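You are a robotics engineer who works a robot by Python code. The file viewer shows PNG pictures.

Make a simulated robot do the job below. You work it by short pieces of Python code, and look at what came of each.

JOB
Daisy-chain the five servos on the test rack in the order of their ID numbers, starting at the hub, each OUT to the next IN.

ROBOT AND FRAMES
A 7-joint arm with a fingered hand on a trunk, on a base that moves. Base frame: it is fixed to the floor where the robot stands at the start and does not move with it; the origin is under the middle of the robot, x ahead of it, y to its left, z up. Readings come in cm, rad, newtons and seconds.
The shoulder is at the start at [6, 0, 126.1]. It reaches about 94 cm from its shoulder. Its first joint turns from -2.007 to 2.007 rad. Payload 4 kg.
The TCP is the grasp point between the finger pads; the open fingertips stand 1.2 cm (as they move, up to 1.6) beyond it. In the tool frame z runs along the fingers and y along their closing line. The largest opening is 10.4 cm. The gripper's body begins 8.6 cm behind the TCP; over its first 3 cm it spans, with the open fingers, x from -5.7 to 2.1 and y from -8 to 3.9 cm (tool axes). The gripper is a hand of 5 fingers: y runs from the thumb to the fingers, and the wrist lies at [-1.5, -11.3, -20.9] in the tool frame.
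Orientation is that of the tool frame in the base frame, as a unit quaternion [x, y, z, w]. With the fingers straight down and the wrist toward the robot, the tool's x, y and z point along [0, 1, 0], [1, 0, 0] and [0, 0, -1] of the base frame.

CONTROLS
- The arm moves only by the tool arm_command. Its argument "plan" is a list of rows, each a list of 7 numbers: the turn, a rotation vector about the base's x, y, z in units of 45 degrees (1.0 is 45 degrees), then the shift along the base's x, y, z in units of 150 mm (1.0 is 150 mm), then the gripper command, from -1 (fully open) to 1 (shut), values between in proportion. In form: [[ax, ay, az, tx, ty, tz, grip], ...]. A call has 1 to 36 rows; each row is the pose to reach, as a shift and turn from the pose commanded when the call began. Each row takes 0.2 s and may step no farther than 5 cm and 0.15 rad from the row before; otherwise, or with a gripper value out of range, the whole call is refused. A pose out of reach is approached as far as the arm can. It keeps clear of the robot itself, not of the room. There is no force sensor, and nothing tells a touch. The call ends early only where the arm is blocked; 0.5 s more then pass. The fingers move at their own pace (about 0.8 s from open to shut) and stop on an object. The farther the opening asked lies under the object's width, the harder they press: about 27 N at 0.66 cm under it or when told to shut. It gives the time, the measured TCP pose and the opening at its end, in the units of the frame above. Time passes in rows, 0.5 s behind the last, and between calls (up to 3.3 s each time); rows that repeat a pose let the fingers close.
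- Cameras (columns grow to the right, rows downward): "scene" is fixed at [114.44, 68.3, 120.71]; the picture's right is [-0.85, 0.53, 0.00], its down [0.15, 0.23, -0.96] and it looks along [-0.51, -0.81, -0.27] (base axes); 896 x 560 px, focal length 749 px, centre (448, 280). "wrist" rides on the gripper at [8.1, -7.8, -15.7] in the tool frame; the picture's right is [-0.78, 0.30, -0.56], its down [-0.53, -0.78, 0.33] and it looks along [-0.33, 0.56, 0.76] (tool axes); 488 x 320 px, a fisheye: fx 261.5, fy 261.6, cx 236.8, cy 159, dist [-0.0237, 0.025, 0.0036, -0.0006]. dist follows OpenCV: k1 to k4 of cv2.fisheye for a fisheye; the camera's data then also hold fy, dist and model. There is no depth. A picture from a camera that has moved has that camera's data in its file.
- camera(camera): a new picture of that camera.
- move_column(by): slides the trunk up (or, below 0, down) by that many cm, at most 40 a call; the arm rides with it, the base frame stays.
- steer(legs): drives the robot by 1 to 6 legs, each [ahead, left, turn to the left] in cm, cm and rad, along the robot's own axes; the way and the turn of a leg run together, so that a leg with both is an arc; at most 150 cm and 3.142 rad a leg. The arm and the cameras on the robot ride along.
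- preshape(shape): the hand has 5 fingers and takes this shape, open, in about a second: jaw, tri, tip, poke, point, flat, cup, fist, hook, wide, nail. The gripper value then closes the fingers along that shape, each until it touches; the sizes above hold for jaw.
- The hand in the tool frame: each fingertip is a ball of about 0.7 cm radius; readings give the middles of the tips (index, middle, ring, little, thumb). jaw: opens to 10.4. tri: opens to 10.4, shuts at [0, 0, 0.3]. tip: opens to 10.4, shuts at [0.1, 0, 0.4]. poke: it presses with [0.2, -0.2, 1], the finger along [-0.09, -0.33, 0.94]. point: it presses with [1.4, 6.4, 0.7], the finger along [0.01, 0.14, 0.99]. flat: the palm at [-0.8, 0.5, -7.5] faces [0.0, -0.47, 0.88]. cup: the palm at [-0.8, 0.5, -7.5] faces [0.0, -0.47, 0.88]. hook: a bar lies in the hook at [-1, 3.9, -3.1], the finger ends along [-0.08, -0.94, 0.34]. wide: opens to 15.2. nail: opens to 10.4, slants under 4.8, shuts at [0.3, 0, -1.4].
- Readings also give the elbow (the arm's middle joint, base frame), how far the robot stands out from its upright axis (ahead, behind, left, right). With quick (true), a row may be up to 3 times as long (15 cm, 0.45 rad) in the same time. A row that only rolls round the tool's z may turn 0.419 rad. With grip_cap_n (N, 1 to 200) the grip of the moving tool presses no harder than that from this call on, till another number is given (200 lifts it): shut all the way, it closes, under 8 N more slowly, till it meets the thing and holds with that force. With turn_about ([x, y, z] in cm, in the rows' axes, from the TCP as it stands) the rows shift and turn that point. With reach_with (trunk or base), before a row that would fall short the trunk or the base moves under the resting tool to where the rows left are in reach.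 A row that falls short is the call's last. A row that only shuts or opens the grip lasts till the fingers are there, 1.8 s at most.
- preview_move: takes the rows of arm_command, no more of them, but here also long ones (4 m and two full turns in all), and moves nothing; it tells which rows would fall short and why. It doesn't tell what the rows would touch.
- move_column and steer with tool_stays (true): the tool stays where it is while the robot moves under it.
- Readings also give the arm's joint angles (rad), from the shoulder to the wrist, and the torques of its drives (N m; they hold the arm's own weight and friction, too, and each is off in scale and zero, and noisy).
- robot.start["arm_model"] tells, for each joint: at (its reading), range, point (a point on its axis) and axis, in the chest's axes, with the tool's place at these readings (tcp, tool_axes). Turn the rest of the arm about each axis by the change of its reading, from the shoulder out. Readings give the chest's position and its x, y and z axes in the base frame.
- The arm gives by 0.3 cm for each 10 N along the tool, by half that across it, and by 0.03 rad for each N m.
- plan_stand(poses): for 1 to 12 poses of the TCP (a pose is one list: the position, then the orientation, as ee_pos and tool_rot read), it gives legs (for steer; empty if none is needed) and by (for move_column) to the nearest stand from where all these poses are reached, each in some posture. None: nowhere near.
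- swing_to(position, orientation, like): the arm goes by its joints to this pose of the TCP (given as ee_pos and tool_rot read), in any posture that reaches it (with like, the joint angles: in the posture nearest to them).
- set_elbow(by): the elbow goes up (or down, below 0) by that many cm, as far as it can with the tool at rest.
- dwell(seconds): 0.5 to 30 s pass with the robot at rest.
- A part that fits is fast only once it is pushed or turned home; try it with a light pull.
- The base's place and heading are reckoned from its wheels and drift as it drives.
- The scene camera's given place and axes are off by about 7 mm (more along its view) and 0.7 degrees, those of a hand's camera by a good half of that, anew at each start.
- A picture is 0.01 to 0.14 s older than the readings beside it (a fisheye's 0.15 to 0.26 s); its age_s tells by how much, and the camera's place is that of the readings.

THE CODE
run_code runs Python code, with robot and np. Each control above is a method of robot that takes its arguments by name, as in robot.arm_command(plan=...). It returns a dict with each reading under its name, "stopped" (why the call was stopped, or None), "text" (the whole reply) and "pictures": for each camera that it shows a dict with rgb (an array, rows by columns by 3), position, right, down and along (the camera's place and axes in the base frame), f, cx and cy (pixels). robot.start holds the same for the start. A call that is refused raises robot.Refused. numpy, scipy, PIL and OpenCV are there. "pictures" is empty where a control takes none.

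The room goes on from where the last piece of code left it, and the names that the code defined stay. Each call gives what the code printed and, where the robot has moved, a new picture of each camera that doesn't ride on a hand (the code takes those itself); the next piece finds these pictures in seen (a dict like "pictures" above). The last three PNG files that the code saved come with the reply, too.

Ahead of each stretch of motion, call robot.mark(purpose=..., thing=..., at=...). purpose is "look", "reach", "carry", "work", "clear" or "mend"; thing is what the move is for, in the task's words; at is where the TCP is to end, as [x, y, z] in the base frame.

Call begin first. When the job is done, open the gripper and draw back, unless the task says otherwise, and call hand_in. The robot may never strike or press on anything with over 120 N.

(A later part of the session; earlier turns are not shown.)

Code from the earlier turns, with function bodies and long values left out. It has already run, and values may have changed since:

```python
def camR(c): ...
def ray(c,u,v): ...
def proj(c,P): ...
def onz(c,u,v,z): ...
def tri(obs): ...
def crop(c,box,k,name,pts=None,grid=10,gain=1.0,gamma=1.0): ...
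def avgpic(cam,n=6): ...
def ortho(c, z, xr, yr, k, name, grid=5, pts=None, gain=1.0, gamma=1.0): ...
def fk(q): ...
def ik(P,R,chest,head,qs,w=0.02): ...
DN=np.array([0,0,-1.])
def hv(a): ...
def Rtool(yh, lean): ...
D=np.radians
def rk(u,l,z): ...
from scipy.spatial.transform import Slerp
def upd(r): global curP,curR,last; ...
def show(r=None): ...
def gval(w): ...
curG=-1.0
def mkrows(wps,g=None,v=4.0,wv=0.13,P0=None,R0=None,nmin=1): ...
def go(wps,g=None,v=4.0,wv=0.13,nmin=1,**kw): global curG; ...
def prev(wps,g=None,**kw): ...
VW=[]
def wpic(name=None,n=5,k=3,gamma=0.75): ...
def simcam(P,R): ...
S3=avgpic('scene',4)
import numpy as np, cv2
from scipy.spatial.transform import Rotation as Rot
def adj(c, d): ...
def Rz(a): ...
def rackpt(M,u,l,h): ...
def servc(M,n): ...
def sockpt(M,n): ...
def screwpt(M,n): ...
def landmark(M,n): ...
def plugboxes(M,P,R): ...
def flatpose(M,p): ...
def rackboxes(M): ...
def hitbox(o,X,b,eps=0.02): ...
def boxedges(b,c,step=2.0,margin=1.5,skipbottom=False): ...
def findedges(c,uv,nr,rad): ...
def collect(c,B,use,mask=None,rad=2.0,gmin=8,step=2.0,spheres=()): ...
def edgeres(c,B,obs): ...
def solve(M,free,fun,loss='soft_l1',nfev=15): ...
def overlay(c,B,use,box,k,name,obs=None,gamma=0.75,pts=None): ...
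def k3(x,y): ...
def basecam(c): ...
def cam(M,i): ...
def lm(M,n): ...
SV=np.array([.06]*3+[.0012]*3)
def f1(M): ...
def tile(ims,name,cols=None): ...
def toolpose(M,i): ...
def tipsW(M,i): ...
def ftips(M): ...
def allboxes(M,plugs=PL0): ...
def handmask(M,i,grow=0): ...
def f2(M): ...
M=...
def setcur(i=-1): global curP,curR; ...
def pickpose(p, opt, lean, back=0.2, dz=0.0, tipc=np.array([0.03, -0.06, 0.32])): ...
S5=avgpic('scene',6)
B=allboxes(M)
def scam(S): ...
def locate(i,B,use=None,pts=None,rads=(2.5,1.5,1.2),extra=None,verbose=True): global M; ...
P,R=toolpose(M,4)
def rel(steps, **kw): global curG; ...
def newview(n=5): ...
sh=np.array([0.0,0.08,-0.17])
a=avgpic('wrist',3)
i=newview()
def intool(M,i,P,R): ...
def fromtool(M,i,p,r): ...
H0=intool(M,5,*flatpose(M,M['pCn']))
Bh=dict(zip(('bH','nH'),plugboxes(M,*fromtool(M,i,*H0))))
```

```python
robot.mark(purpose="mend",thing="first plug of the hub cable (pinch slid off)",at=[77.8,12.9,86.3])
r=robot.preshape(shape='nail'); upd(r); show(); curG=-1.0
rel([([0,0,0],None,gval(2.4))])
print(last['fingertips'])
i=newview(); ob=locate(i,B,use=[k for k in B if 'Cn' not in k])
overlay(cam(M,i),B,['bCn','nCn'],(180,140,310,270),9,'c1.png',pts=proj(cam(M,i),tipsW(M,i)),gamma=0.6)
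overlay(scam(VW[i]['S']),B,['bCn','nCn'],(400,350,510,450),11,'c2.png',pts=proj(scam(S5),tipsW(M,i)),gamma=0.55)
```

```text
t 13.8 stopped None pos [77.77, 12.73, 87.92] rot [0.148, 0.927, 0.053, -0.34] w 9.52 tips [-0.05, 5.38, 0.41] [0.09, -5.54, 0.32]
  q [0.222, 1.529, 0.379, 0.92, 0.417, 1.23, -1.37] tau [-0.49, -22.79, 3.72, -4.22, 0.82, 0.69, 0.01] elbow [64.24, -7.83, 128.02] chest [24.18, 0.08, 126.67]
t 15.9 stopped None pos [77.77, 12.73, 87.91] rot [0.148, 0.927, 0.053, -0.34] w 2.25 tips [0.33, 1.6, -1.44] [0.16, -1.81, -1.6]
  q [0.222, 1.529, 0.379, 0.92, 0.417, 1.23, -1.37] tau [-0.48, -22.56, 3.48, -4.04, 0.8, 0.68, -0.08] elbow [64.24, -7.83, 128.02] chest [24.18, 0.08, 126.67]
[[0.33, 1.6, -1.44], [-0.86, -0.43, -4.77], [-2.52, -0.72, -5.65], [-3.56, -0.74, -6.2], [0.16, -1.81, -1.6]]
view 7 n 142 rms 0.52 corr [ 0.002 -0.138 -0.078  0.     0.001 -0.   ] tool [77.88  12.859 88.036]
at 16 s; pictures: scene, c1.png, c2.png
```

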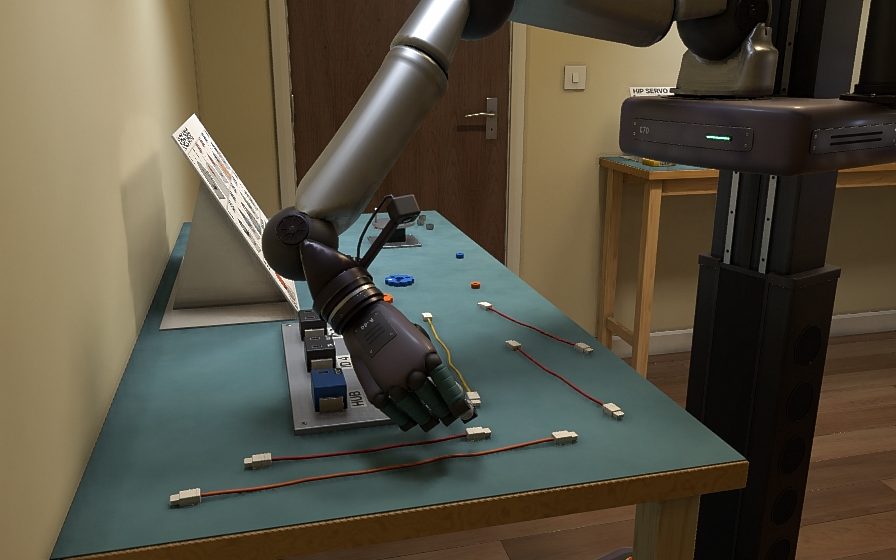

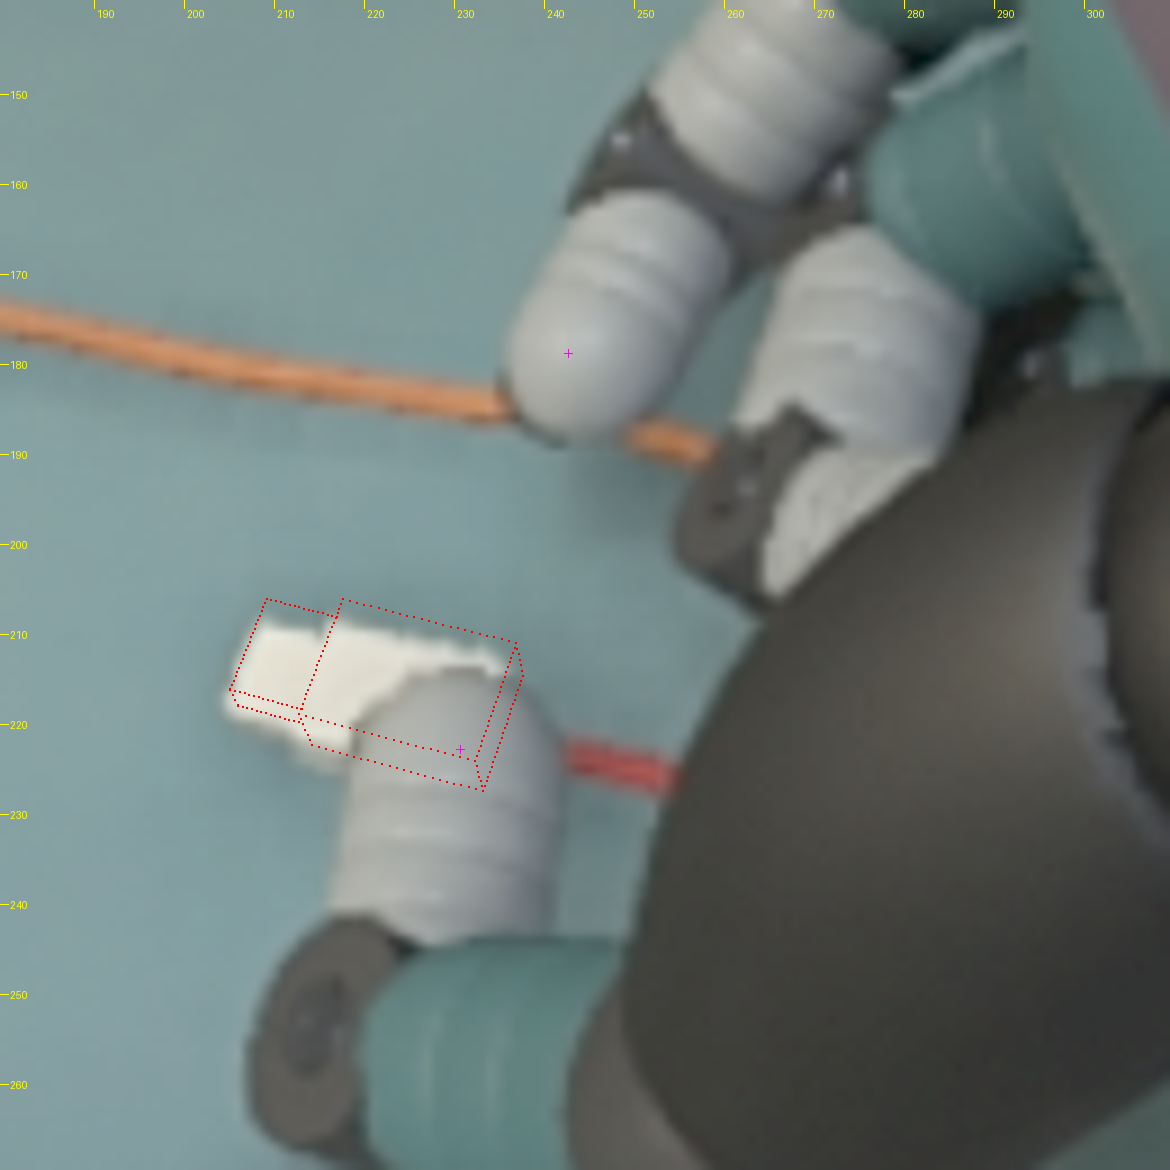

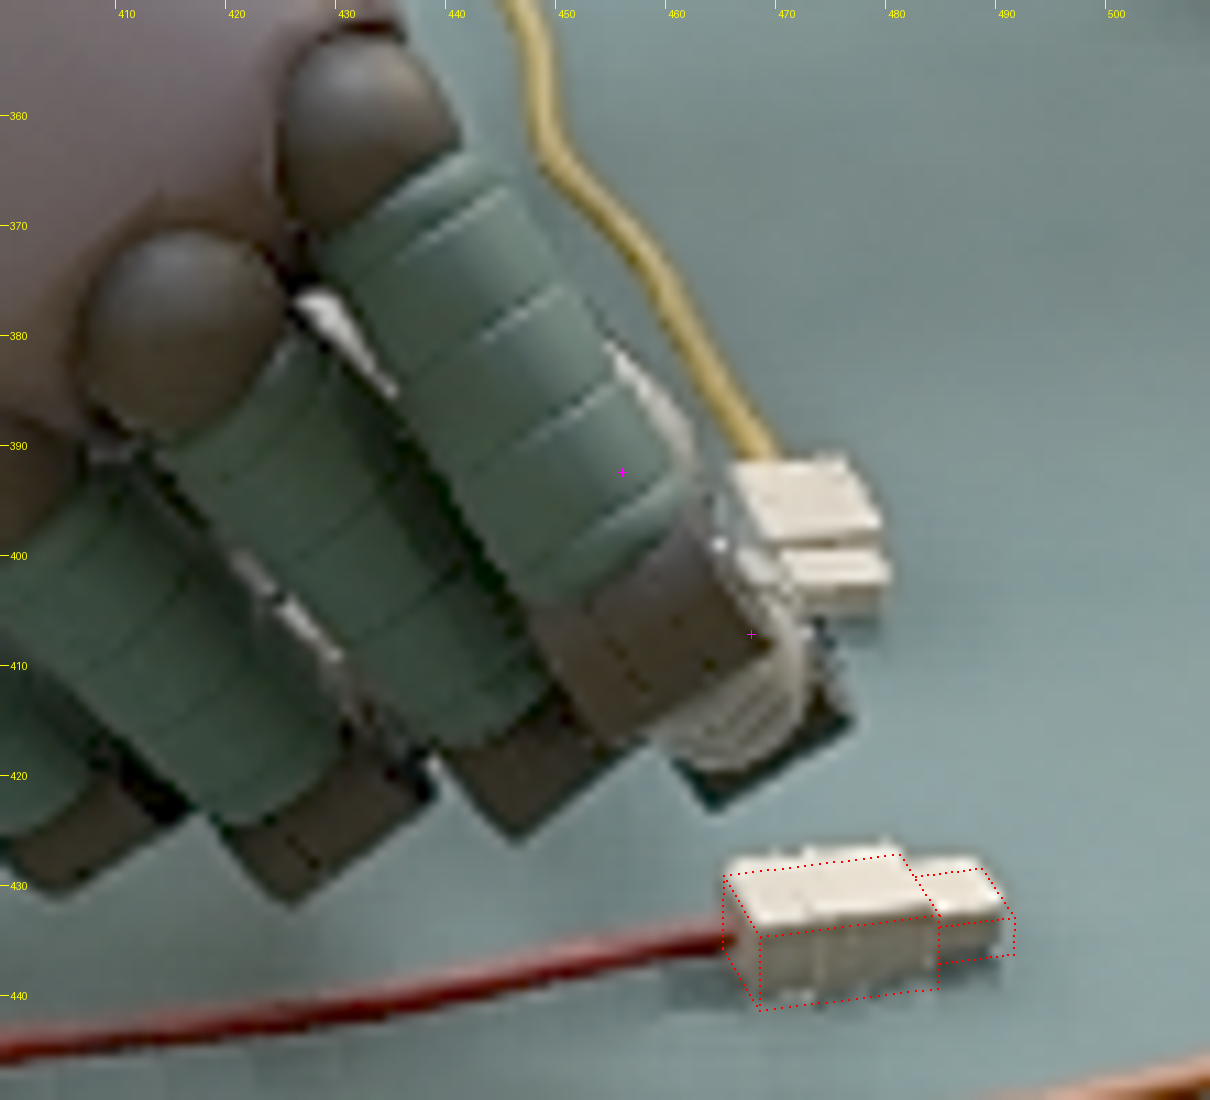

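```python
def ony(c,i,u,v,y):
    P,R=toolpose(M,i); o=R.T@(c['position']-P); d=R.T@ray(c,u,v); return o+d*(y-o[1])/d[1]
cs=cam(M,'S')
for n,uv,ys in (('mid PIP corner',(446.5,426),(3,4)),('ring PIP corner',(426,432),(3,4)),('lit PIP corner',(404,431),(2.5,3.5)),('idx DIP corner',(464.5,423),(3,3.6)),('idx DIP corner2',(477,415),(3,3.6)),('idx MCP',(433,362),(3,4)),('ring MCP',(397,388),(3,4))):
    print(n,[ony(cs,7,*uv,y) for y in ys])
def onx(c,i,u,v,x):
    P,R=toolpose(M,i); o=R.T@(c['position']-P); d=R.T@ray(c,u,v); return o+d*(x-o[0])/d[0]
for n,uv,x in (('mid DIP',(372,222.5),-0.3),('idx PIP',(352,222),1.5),('idx MCP',(356,185),1.5),('mid phal bottom',(362,229.5),-1),('mid PIP',(346,224),-1),('thumb MCP',(401,200),0.5),('thumb base',(393,165),1)):
    print(n,onx(cs,1,*uv,x))
for n,uv,x in (('mid DIP side',(260,196),-0.3),('thumb IP side',(213.5,253.5),0.9),('idx DIP side',(248,156),1.1),('idx nail',(241,189),0.3),('idx ball',(244,179.3),0.3),('thumb ball',(230.5,224.5),0.15)):
    print(n,onx(cam(M,7),7,*uv,x))
tile([crop(VW[2]['rgb'],(195,150,275,260),6,None,gamma=.6),crop(S3,(340,230,450,330),6,None,gamma=.55)],'c1.png')
crop(VW[7]['S'],(350,290,500,450),7,'c2.png',gamma=.55)
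```

```text
mid PIP corner [array([-2.151,  3.   , -2.282]), array([-2.004,  4.   , -2.857])]
ring PIP corner [array([-3.872,  3.   , -3.255]), array([-3.696,  4.   , -3.814])]
lit PIP corner [array([-5.306,  2.5  , -4.589]), array([-5.108,  3.5  , -5.122])]
idx DIP corner [array([-0.773,  3.   , -1.24 ]), array([-0.698,  3.6  , -1.596])]
idx DIP corner2 [array([ 0.578,  3.   , -0.981]), array([ 0.639,  3.6  , -1.339])]
idx MCP [array([ 1.062,  3.   , -8.064]), array([ 1.156,  4.   , -8.544])]
ring MCP [array([-2.863,  3.   , -8.537]), array([-2.704,  4.   , -9.009])]
mid DIP [-0.3    0.27  -3.315]
idx PIP [ 1.5    4.327 -3.809]
idx MCP [ 1.5    3.006 -8.167]
mid phal bottom [-1.     1.449 -2.61 ]
mid PIP [-1.     3.664 -3.597]
thumb MCP [ 0.5   -4.113 -5.633]
thumb base [  1.     -3.248 -10.148]
mid DIP side [-0.3    0.049 -3.301]
thumb IP side [ 0.9   -4.316 -2.303]
idx DIP side [ 1.1    2.631 -2.603]
idx nail [ 0.3    0.698 -1.659]
idx ball [ 0.3    1.522 -1.601]
thumb ball [ 0.15  -1.937 -1.636]
at 16 s; pictures: c1.png, c2.png
```

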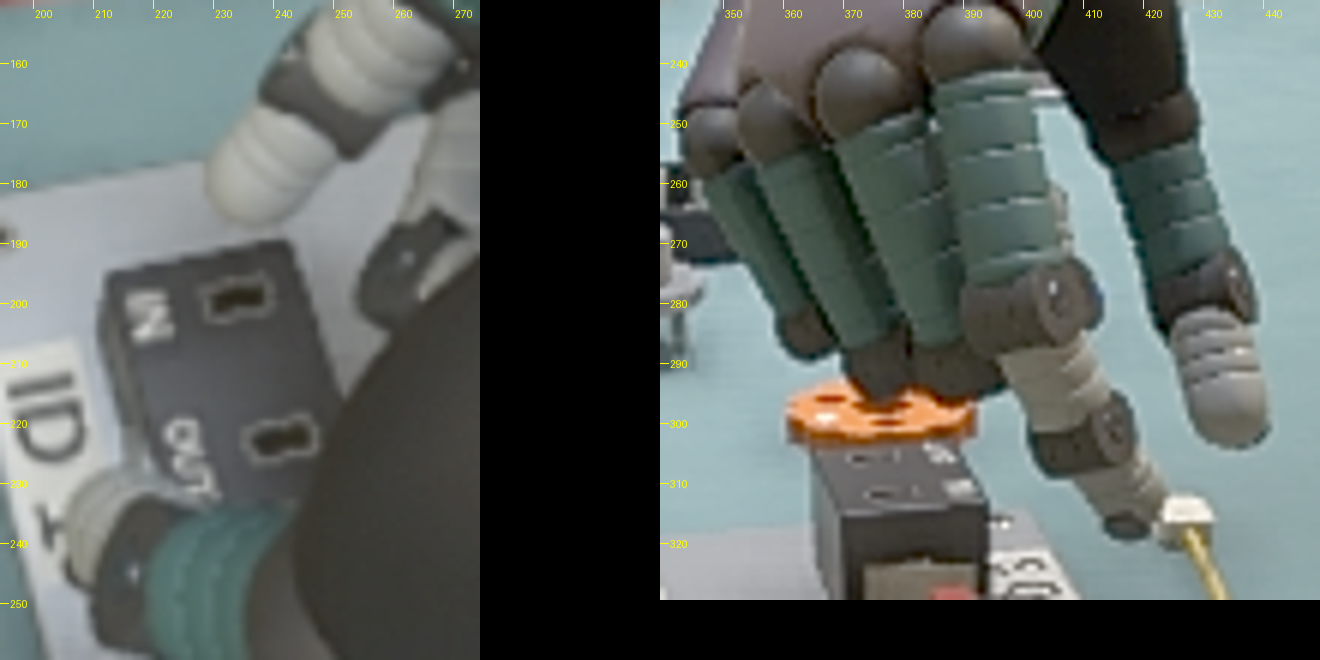

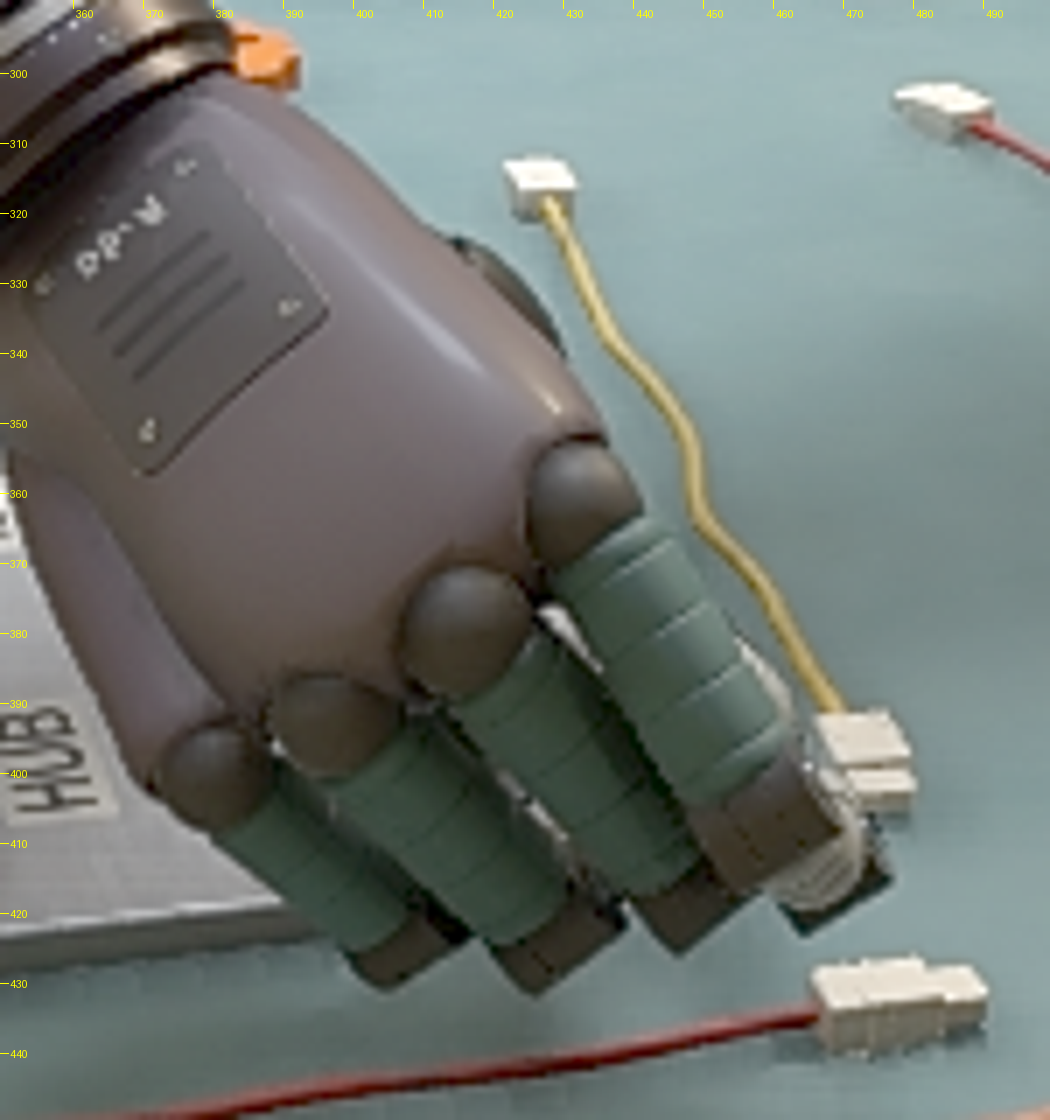

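```python
def fitflat(name,views,rads=(3,2,1.3,1.2),init=None):
    # views: list of (camera, mask)
    global M
    k='p'+name
    if init is not None: M[k]=np.array(init,float)
    for rad in rads:
        Bq=rackboxes(M); Bq.update(zip(('b'+name,'n'+name),plugboxes(M,*flatpose(M,M[k]))))
        obs=[collect(c,Bq,['b'+name,'n'+name],mask=mk,rad=rad,step=1.3) for c,mk in views]; p0=M[k].copy()
        def f(M):
            Bq=dict(zip(('b'+name,'n'+name),plugboxes(M,*flatpose(M,M[k]))))
            return np.concatenate([edgeres(c,Bq,o)/0.35 for (c,mk),o in zip(views,obs)]+[(M[k]-p0)/[.5,.5,.2]])
        M,s,sd=solve(M,[k],f)
    print(name,M[k],np.degrees(M[k][2]).round(1),'sd',sd[k],'n',len(s.fun),'rms',np.sqrt(np.mean(s.fun**2)).round(2))
    return obs
def handmask(M,i,grow=0):
    m=np.zeros((320,488),np.uint8)
    cv2.fillPoly(m,[np.array([(292,112),(305,104),(340,114),(380,148),(428,208),(465,198),(488,203),(488,320),(345,320),(318,252),(275,277),(250,288),(232,280),(234,250),(245,235),(252,203),(252,192),(264,165),(262,135)])],1)
    a,b=proj(cam(M,i),tipsW(M,i)); a=tuple(int(round(x)) for x in a); b=tuple(int(round(x)) for x in b)
    if VW[i]['tips'][0][2]<-0.7:
        mid=(a[0]+10,a[1]-20); cv2.line(m,a,mid,1,21); cv2.line(m,mid,(278,135),1,28)
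        ip=(b[0]-6,b[1]+32); cv2.line(m,b,(b[0]-2,b[1]+20),1,25); cv2.line(m,ip,(250,265),1,36)
    else:
        mid=(a[0]+12,a[1]-17); cv2.line(m,a,mid,1,22); cv2.line(m,mid,(283,135),1,30); cv2.circle(m,b,13,1,-1); cv2.line(m,(b[0]+5,b[1]+10),(248,255),1,32)
    if grow: m=cv2.dilate(m,np.ones((2*grow+1,2*grow+1),np.uint8))
    return m>0
fitflat('Cn',[(cam(M,7),handmask(M,7)),(scam(VW[7]['S']),None)],init=M['pCn']+[-.03,-.17,0])
TIPC=np.array([0.24,-0.17,-1.58])
setcur()
P,R=pickpose(M['pCn'],'B',D(31),back=0.25,dz=0.0,tipc=TIPC); print(curP,P)
go([(P+[0,0,1.0],R,1.5),(P,R,0.5)],wv=0.08)
i=newview(); B=allboxes(M); ob=locate(i,B)
overlay(cam(M,i),B,['bCn','nCn'],(190,150,290,250),11,'c1.png',pts=proj(cam(M,i),tipsW(M,i)),gamma=0.6)
overlay(scam(VW[i]['S']),B,['bCn','nCn'],(390,385,510,460),11,'c2.png',pts=proj(scam(S5),tipsW(M,i)),gamma=0.55)
print(tipsW(M,i),toolpose(M,i)[0]+toolpose(M,i)[1]@TIPC)
```

```text
Cn [77.26  12.818  2.848] 163.2 sd [0.009 0.01  0.013] n 87 rms 0.74
[77.88  12.859 88.036] [76.967 13.084 84.365]
t 17.3 stopped None pos [76.94, 13.26, 84.36] rot [0.14, 0.953, 0.039, -0.265] w 2.38 tips [0.17, 1.82, -1.45] [0.25, -1.79, -1.45]
  q [0.234, 1.51, 0.389, 1.056, 0.398, 1.009, -1.513] tau [1.34, -19.66, 0.98, -3.19, -0.35, -0.16, -0.26] elbow [64.09, -8.12, 128.86] chest [24.13, 0.12, 126.68]
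  rows 4 err [-0.03  0.18 -0.  ] [0.03 0.07 0.1 ]
view 8 n 193 rms 0.64 corr [-0.056 -0.112 -0.122 -0.002  0.     0.   ] tool [76.933 13.254 84.521]
[[78.033 14.824 85.851]
 [76.926 11.387 85.894]] [77.466 12.917 85.999]
at 17 s; pictures: scene, c1.png, c2.png
```

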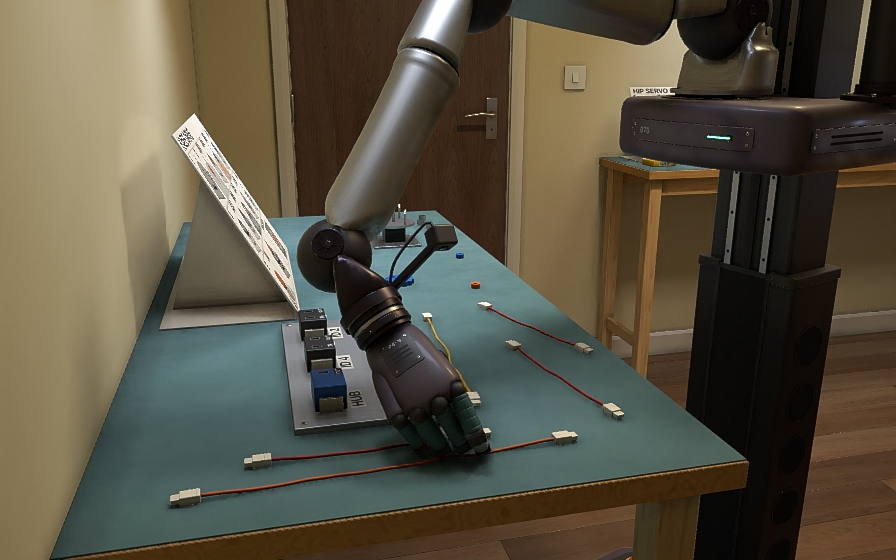

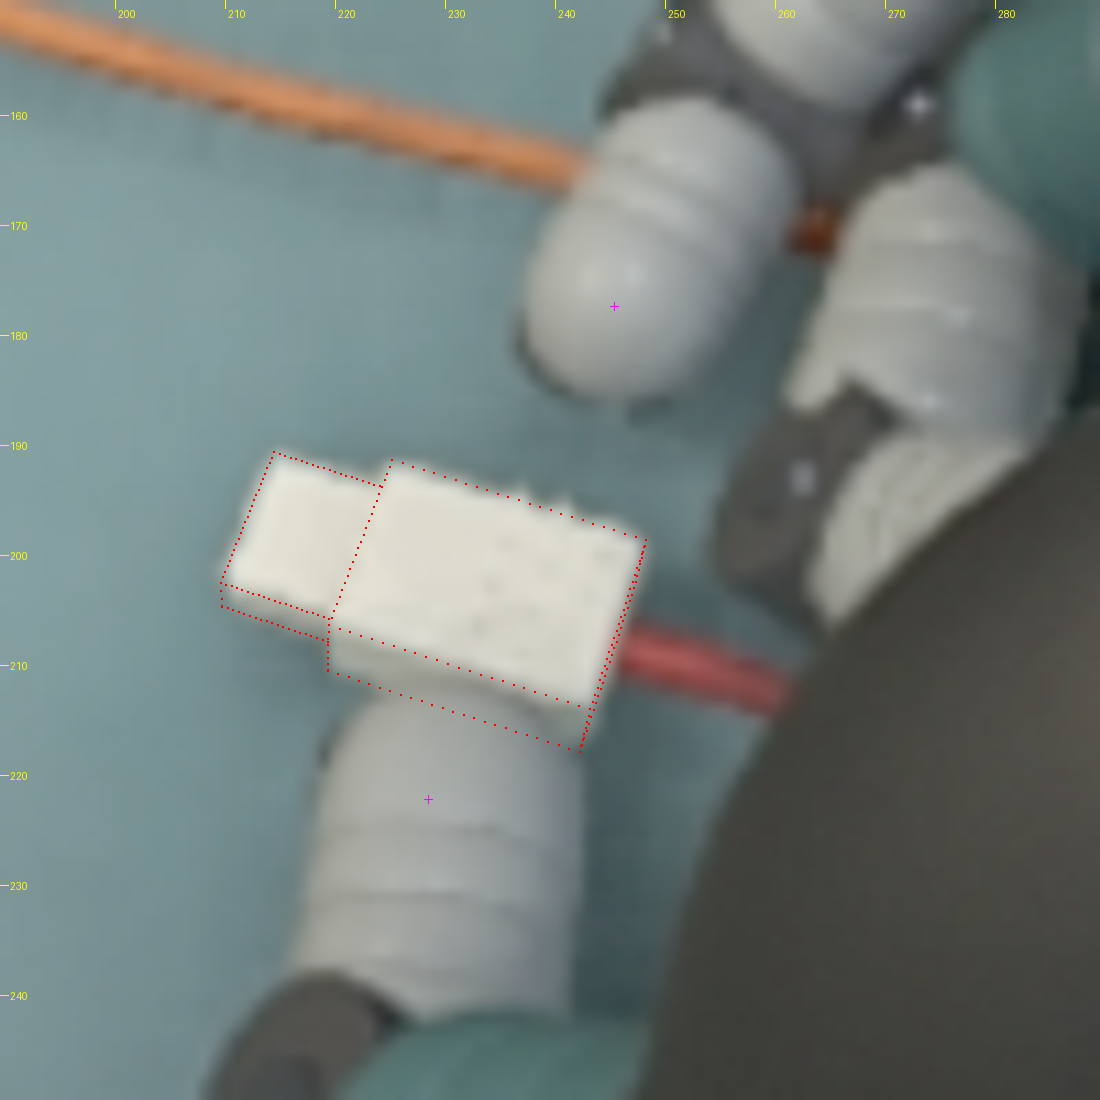

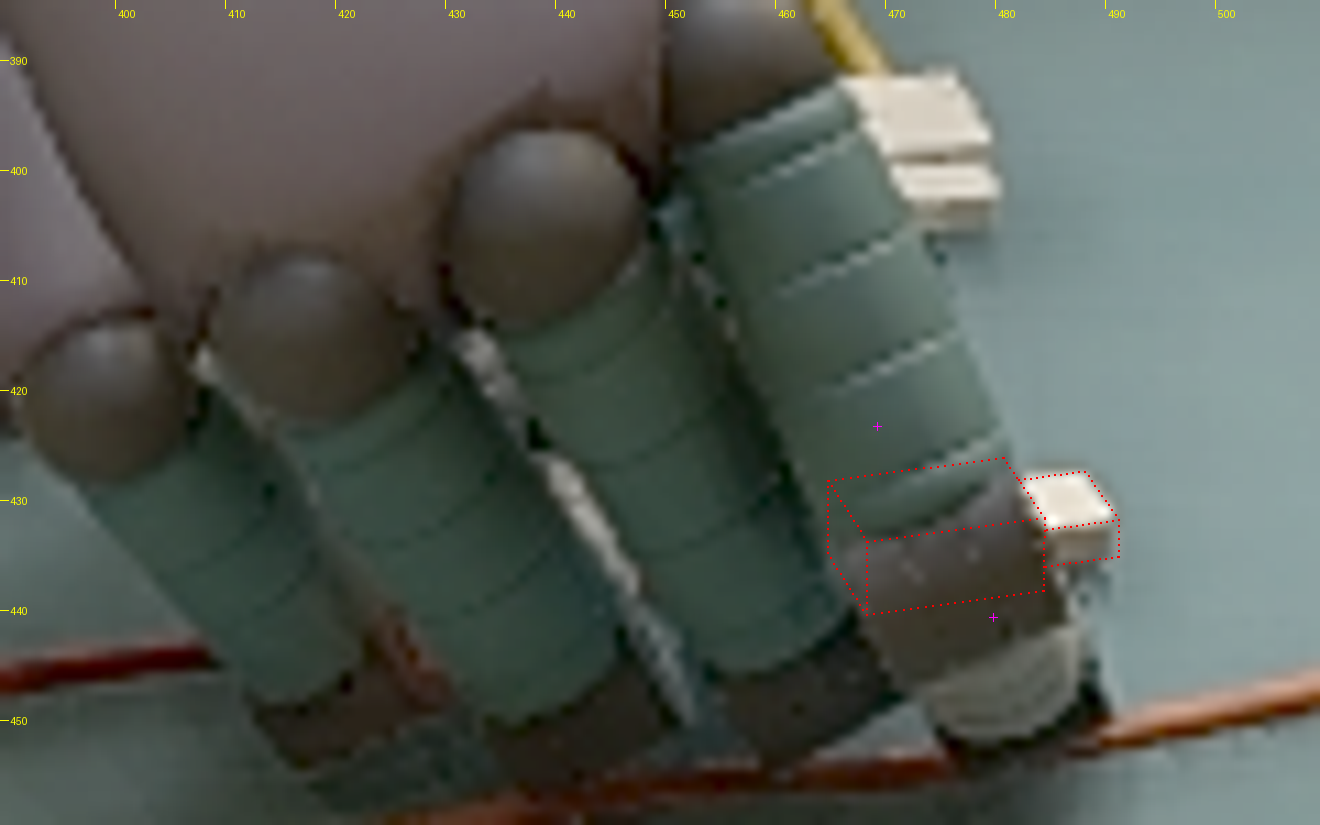

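```python
rel([([0,0,0],None,1.0)],grip_cap_n=5)
i=newview(); ob=locate(i,B,use=[k for k in B if 'Cn' not in k])
overlay(cam(M,i),B,['bCn','nCn'],(190,150,290,250),11,'c1.png',pts=proj(cam(M,i),tipsW(M,i)),gamma=0.6)
overlay(scam(VW[i]['S']),B,['bCn','nCn'],(430,400,510,460),14,'c2.png',pts=proj(scam(S5),tipsW(M,i)),gamma=0.55)
print(tipsW(M,i))
```

```text
t 18.3 stopped None pos [76.84, 13.14, 84.4] rot [0.141, 0.953, 0.041, -0.264] w 0.9 tips [0.37, 1.0, -1.27] [0.22, -1.35, -1.47]
  q [0.237, 1.51, 0.389, 1.056, 0.398, 1.011, -1.515] tau [-0.21, -19.15, 2.55, -2.92, 0.2, -0.15, -0.21] elbow [63.83, -8.08, 128.81] chest [24.12, 0.06, 126.67]
view 9 n 132 rms 0.96 corr [-0.015 -0.013 -0.229 -0.     0.006 -0.001] tool [76.978 13.056 84.59 ]
[[77.584 13.911 85.876]
 [77.121 11.595 85.96 ]]
at 18 s; pictures: scene, c1.png, c2.png
```

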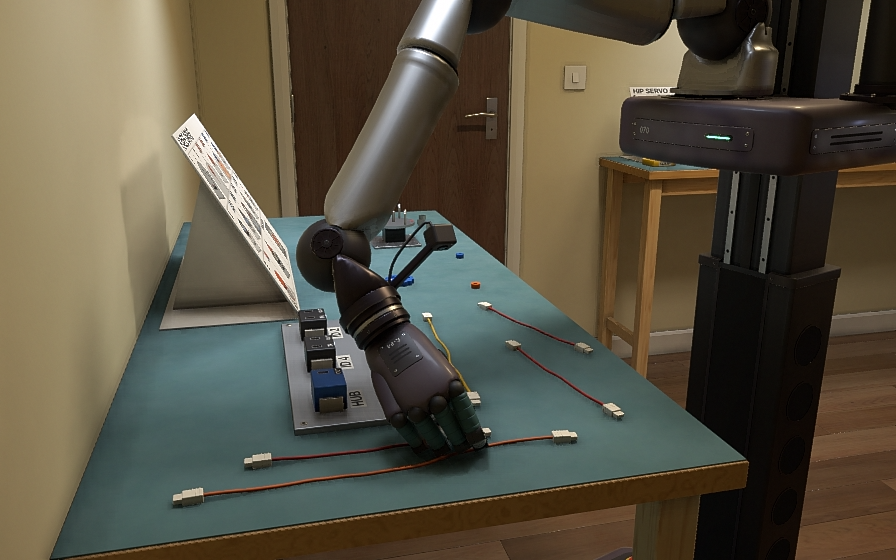

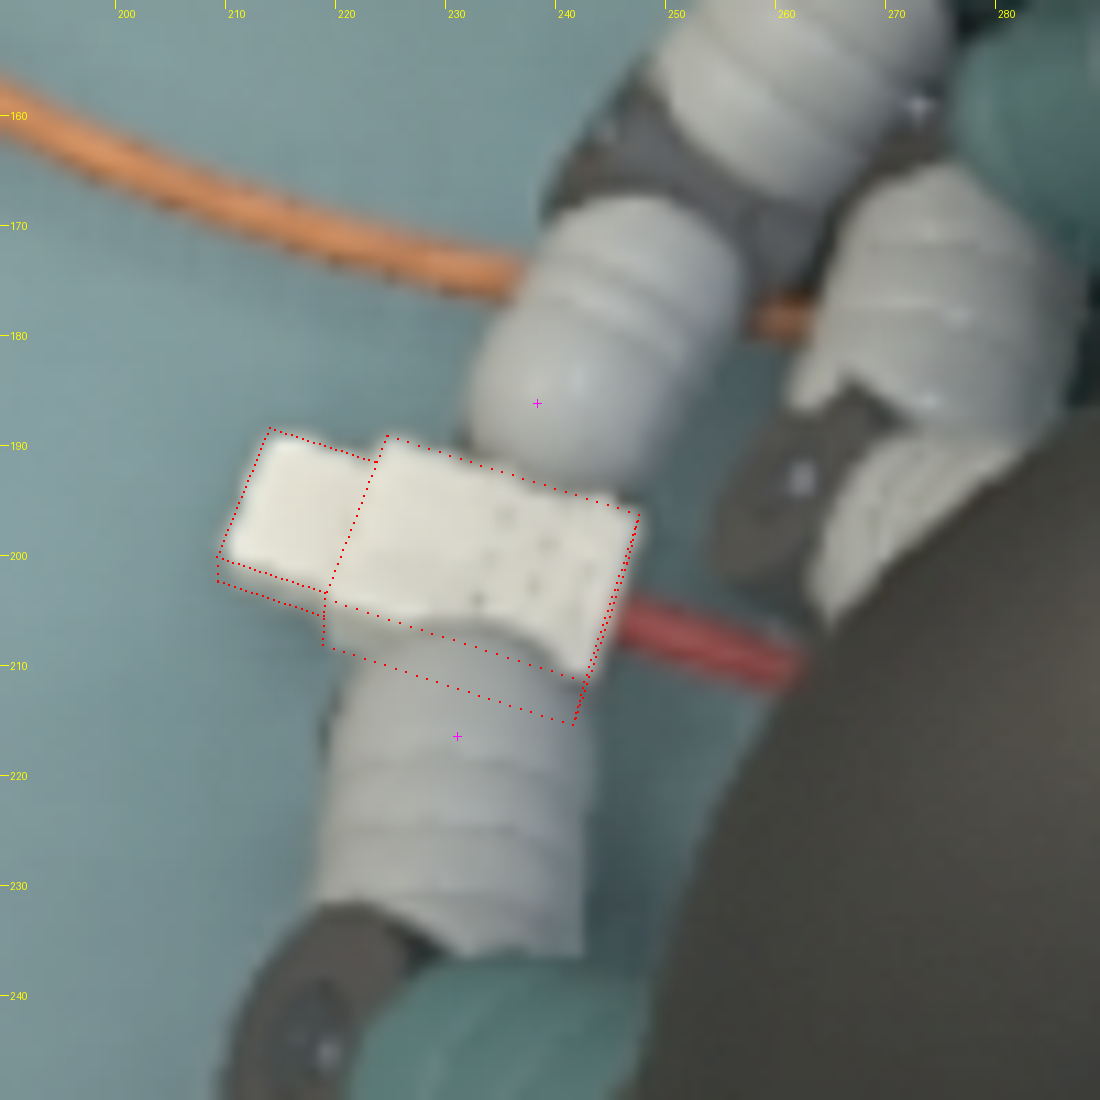

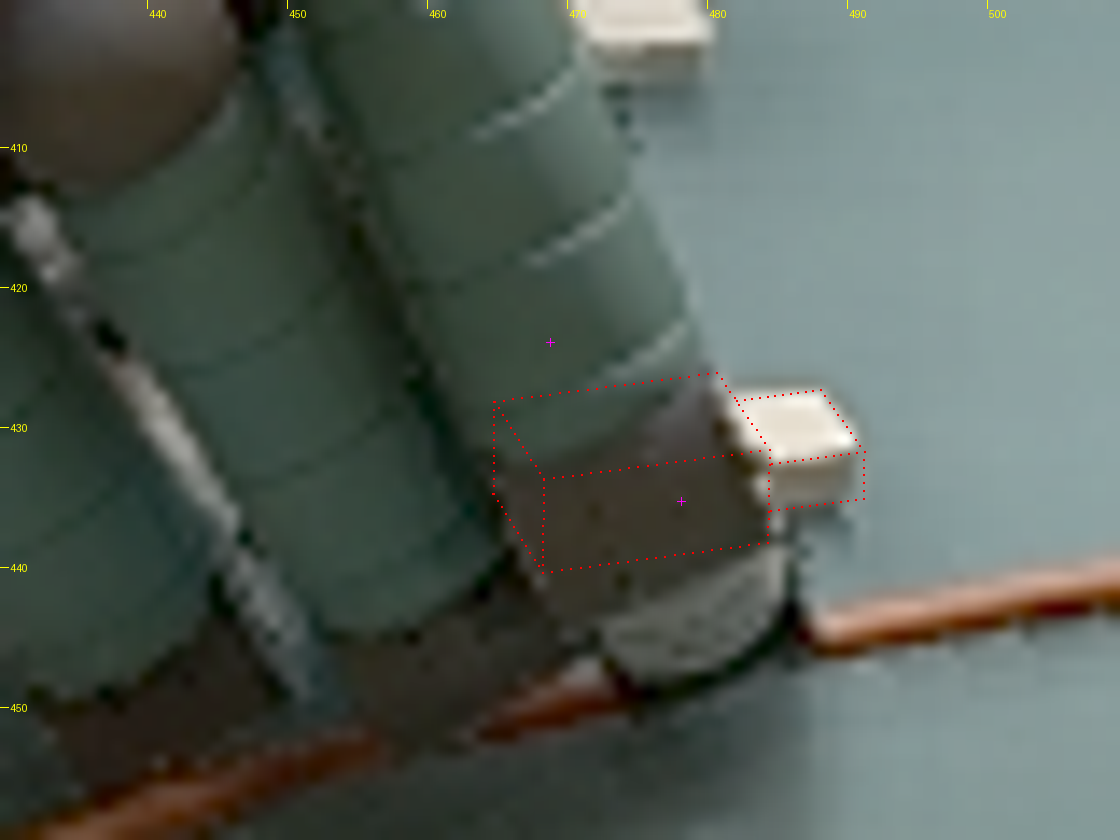

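```python
robot.mark(purpose="carry",thing="first plug of the hub cable to the hub's OUT",at=[float(x) for x in sockpt(M,'hub')+[0,0,1]])
H0=intool(M,9,*flatpose(M,M['pCn'])); print(H0)
rel([([0,0,0.7],None,None),([0,0,1.5],None,None),([0,0,2.3],None,None),([0,0,3.0],None,None)])
i=newview(); ob=locate(i,B,use=[k for k in B if 'Cn' not in k and 'O' not in k])
Bh=dict(zip(('bH','nH'),plugboxes(M,*fromtool(M,i,*H0))))
overlay(cam(M,i),Bh,list(Bh),(190,150,290,250),11,'c1.png',pts=proj(cam(M,i),tipsW(M,i)),gamma=0.6)
overlay(scam(VW[i]['S']),Bh,list(Bh),(380,370,510,460),10,'c2.png',pts=proj(scam(S5),tipsW(M,i)),gamma=0.55)
```

```text
(array([ 0.186, -0.141, -0.977]), array([[ 0.86 ,  0.001,  0.511],
       [-0.002, -1.   ,  0.005],
       [ 0.511, -0.005, -0.86 ]]))
t 19.7 stopped None pos [76.92, 13.05, 87.28] rot [0.141, 0.953, 0.04, -0.265] w 0.68 tips [0.37, 1.0, -1.27] [0.29, -1.31, -1.49]
  q [0.251, 1.436, 0.398, 1.124, 0.4, 1.011, -1.496] tau [-1.05, -21.41, 3.8, -3.83, 0.64, 0.67, 0.02] elbow [63.59, -8.6, 131.26] chest [24.17, 0.08, 126.67]
view 10 n 98 rms 0.66 corr [ 0.013 -0.01  -0.09  -0.001  0.001  0.001] tool [76.869 13.025 87.315]
at 20 s; pictures: scene, c1.png, c2.png
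```

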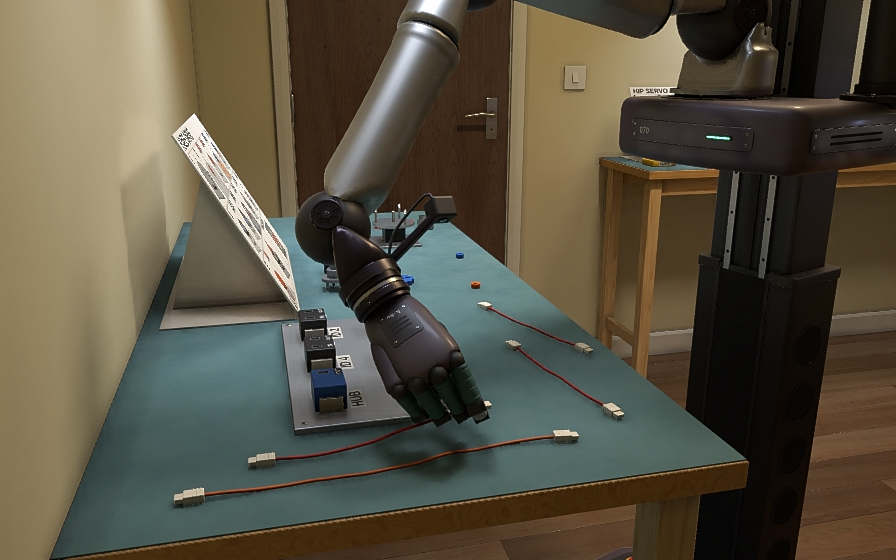

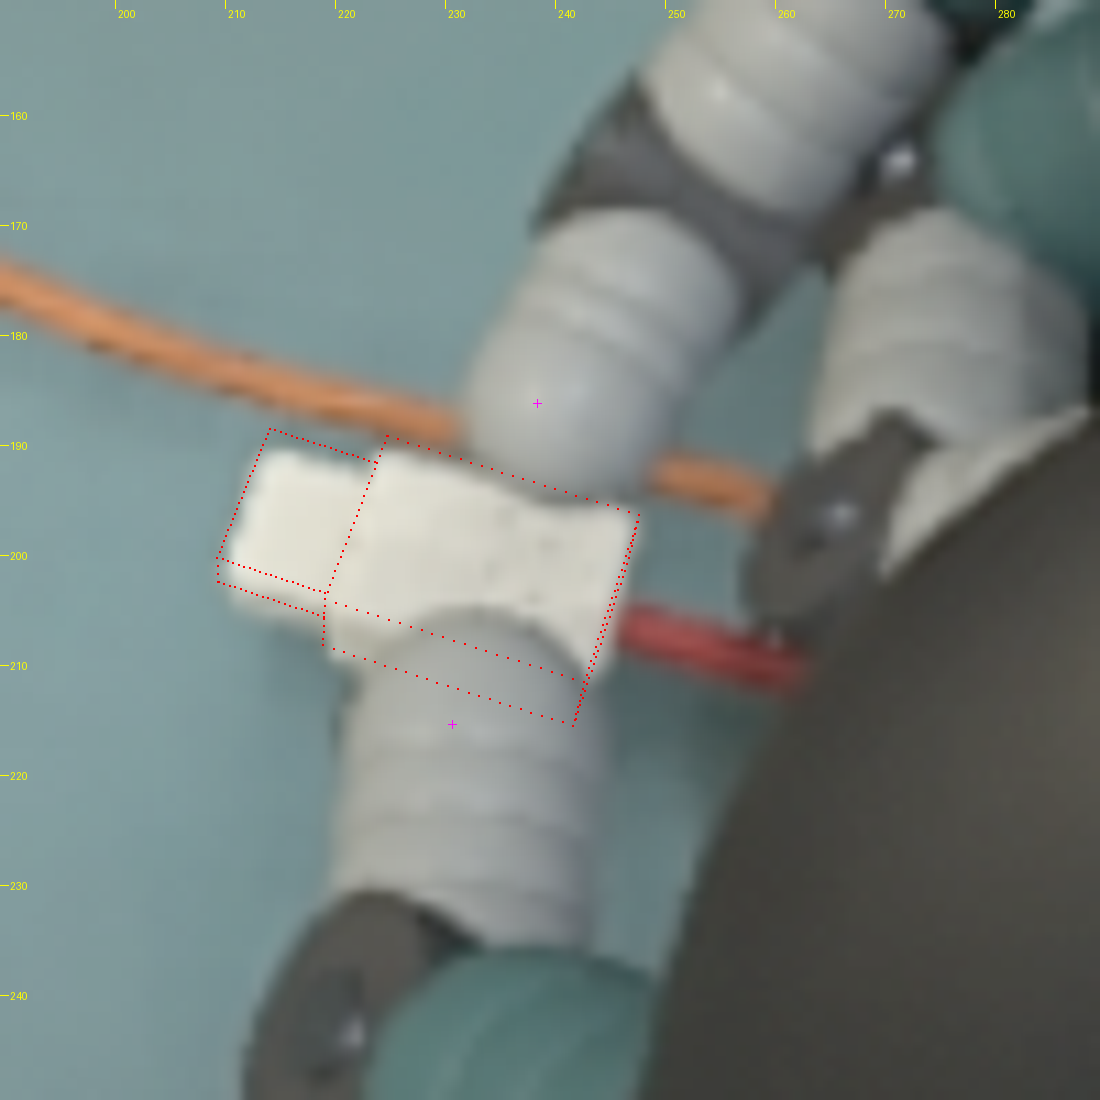

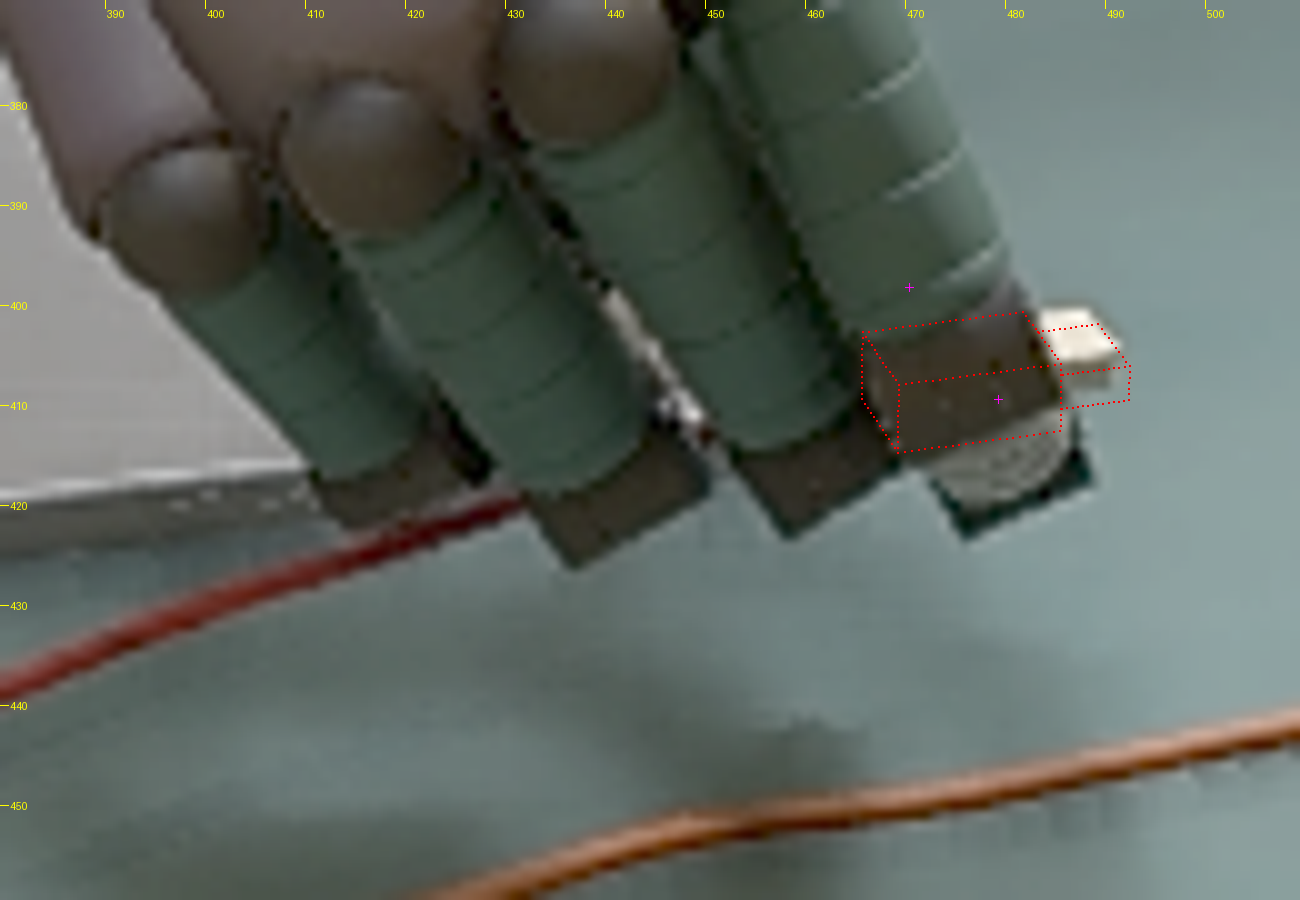

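```python
def Hpose(h): return h[:3],Rot.from_rotvec(h[3:6]).as_matrix()@HR0
def heldboxes(M,i,key='H'):
    return dict(zip(('bH','nH'),plugboxes(M,*fromtool(M,i,*Hpose(M[key])))))
def polymask(shape,polys):
    m=np.zeros(shape,np.uint8)
    for p_ in polys: cv2.fillPoly(m,[np.round(np.array(p_)).astype(np.int32)],1)
    return m>0
def ballmask(M,i,rw=(10.5,12.5),pos=None):
    return handmask(M,i,1)
def fithand(views,rads=(2.5,1.6,1.2,1.2),sig=(.15,.15,.15,.08,.12,.08),other=None,prior=None,verbose=True):
    # views: (view index, 'w' or 's', mask)
    global M
    h0=M['H'].copy() if prior is None else prior
    cs=[cam(M,i) if t=='w' else scam(VW[i]['S']) for i,t,mk in views]
    for rad in rads:
        obs=[]
        for (i,t,mk),c in zip(views,cs):
            Bq=heldboxes(M,i); Bq.update(other or {}); obs.append(collect(c,Bq,['bH','nH'],mask=mk,rad=rad,step=1.2,gmin=6))
        def f(M): return np.concatenate([edgeres(c,heldboxes(M,i),o)/0.35 for (i,t,mk),c,o in zip(views,cs,obs)]+[(M['H']-h0)/sig])
        M,s,sd=solve(M,['H'],f)
    p_,r_=Hpose(M['H'])
    if verbose: print('H',M['H'][:3],np.degrees(M['H'][3:]).round(1),'sd',sd['H'][:3],np.degrees(sd['H'][3:]).round(1),'n',len(s.fun),'rms',np.sqrt(np.mean(s.fun**2)).round(2),'tip',p_+r_[:,0]*TIPL())
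    return obs
def TIPL(): return M['plug'][0]/2+M['plug'][3]
HR0=H0[1]; M['H']=np.r_[H0[0],0,0,0]
ms=polymask((560,896),[[(400,340),(470,370),(484,400),(485,405),(487,411),(492,420),(470,440),(400,440)]])
obs=fithand([(10,'w',handmask(M,10,1)),(10,'s',ms)])
Bh=heldboxes(M,10)
tile([overlay(cam(M,10),Bh,list(Bh),(200,175,260,225),12,None,obs=obs[0],gamma=0.8),overlay(scam(VW[10]['S']),Bh,list(Bh),(460,390,500,423),18,None,obs=obs[1],gamma=0.6)],'c1.png')
def inspose(M,name,h,sgn=None):
    # tool pose that puts the nose tip h above the socket's mouth, plug upright
    p_,r_=Hpose(M['H']); u=hv(M['rack'][2]); wy=u*np.sign(r_[1,1]) if sgn is None else u*sgn
    Rp=np.array([DN,wy,np.cross(DN,wy)]).T; R=Rp@r_.T
    return sockpt(M,name)+[0,0,h]-R@(p_+r_[:,0]*TIPL()),R
setcur()
Pi,Ri=inspose(M,'hub',1.2); print(Pi,Ri)
Rm=Slerp([0,1],Rot.from_matrix([curR,Ri]))(0.45).as_matrix()
wps=[(curP+[0.5,-0.5,3],Slerp([0,1],Rot.from_matrix([curR,Ri]))(0.08).as_matrix()),([82.5,5,94],Rm),(Pi+[0,0,1.5],Ri),(Pi,Ri,1.0)]
prev(wps)
```

```text
H [ 0.181 -0.198 -1.044] [ 2.4  1.2 -3.8] sd [0.017 0.025 0.05 ] [1.9 2.1 1.5] n 63 rms 0.43 tip [ 1.543 -0.325 -0.273]
[86.692 -3.184 91.104] [[ 0.215  0.95  -0.224]
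 [ 0.449 -0.3   -0.842]
 [-0.867  0.081 -0.491]]
19 every row is in reach
fingertips at the last pose, as now bent (base frame): [[88.0, -2.3, 91.5], [87.5, 1.0, 94.5], [86.9, 1.0, 96.2], [86.8, 1.1, 97.4], [85.9, -1.4, 91.4]]
at 20 s; pictures: scene, c1.png
```

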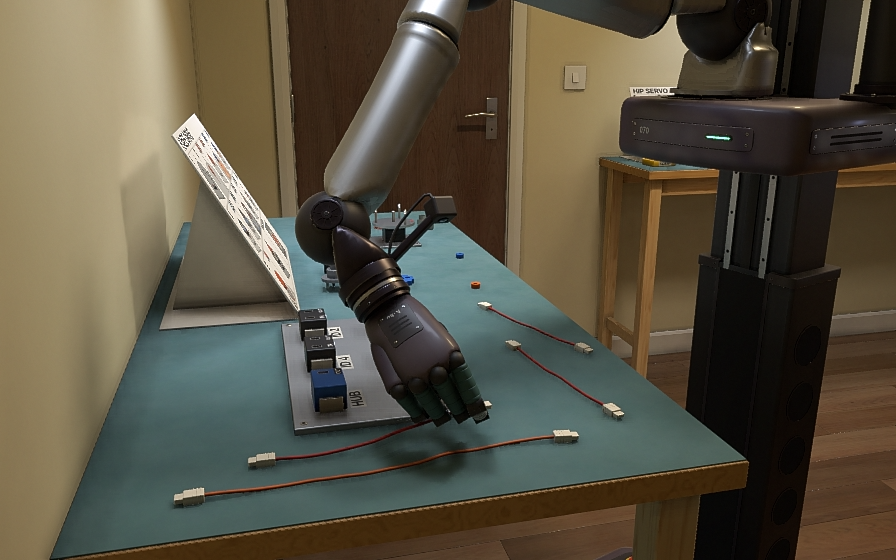

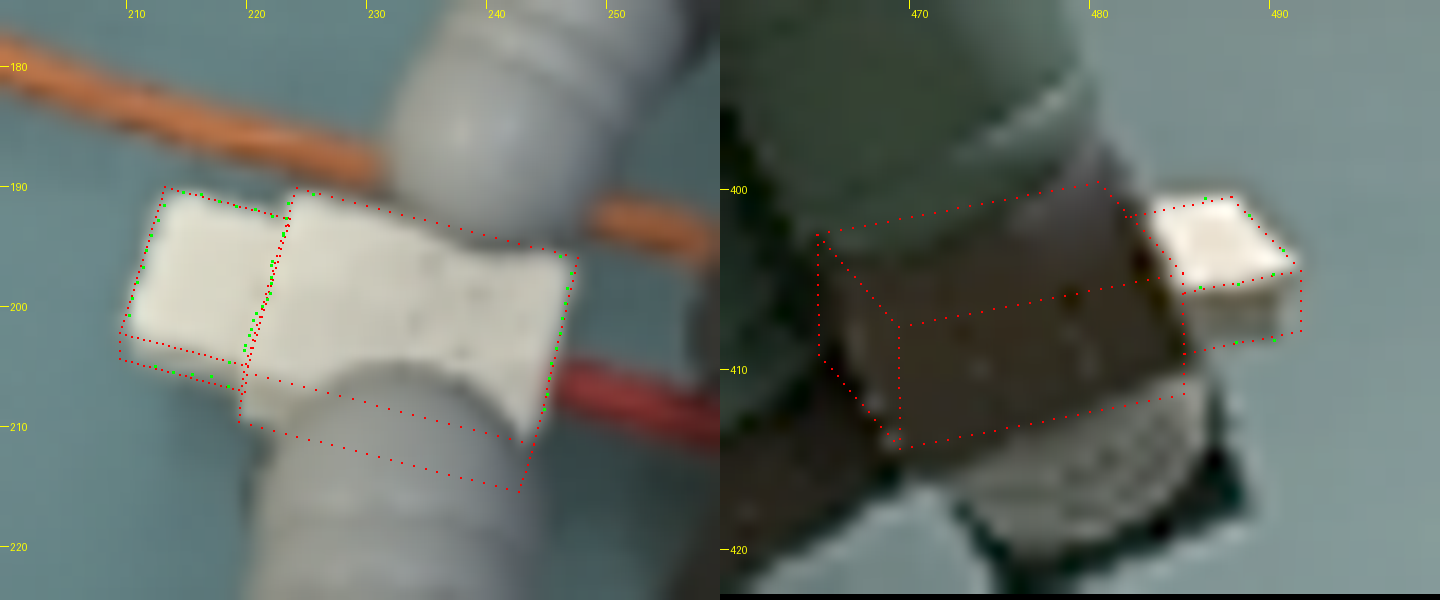

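```python
go(wps,v=3.0,wv=0.125)
i=newview(); B=rackboxes(M); ob=locate(i,B)
Bh=heldboxes(M,i); Bq={**B,**Bh}
overlay(cam(M,i),Bq,list(Bq),(110,130,300,300),7,'c1.png',obs=ob,gamma=0.7,pts=proj(cam(M,i),[sockpt(M,'hub')]))
overlay(scam(VW[i]['S']),Bh,list(Bh),(270,300,390,420),9,'c2.png',gamma=0.55,pts=proj(cs,[sockpt(M,'hub')]))
crop(VW[i],(0,0,488,320),2.5,'c3.png',grid=20,gamma=.7)
```

```text
t 25.5 stopped None pos [86.8, -3.21, 91.08] rot [0.708, 0.494, -0.385, 0.327] w 0.66 tips [0.42, 0.9, -1.26] [0.29, -1.31, -1.49]
  q [-0.923, 1.841, -1.183, 1.169, 0.148, 0.75, 0.695] tau [-0.06, -19.67, -8.31, 0.62, -0.81, 0.4, -0.03] elbow [50.29, 26.79, 117.18] chest [24.09, 0.33, 126.59]
  rows 19 err [ 0.11 -0.03 -0.02] [-0.09 -0.09  0.11]
view 11 n 455 rms 1.15 corr [ 0.012  0.025  0.151  0.001 -0.001 -0.002] tool [86.848 -3.316 91.007]
at 26 s; pictures: scene, c1.png, c2.png, c3.png
```

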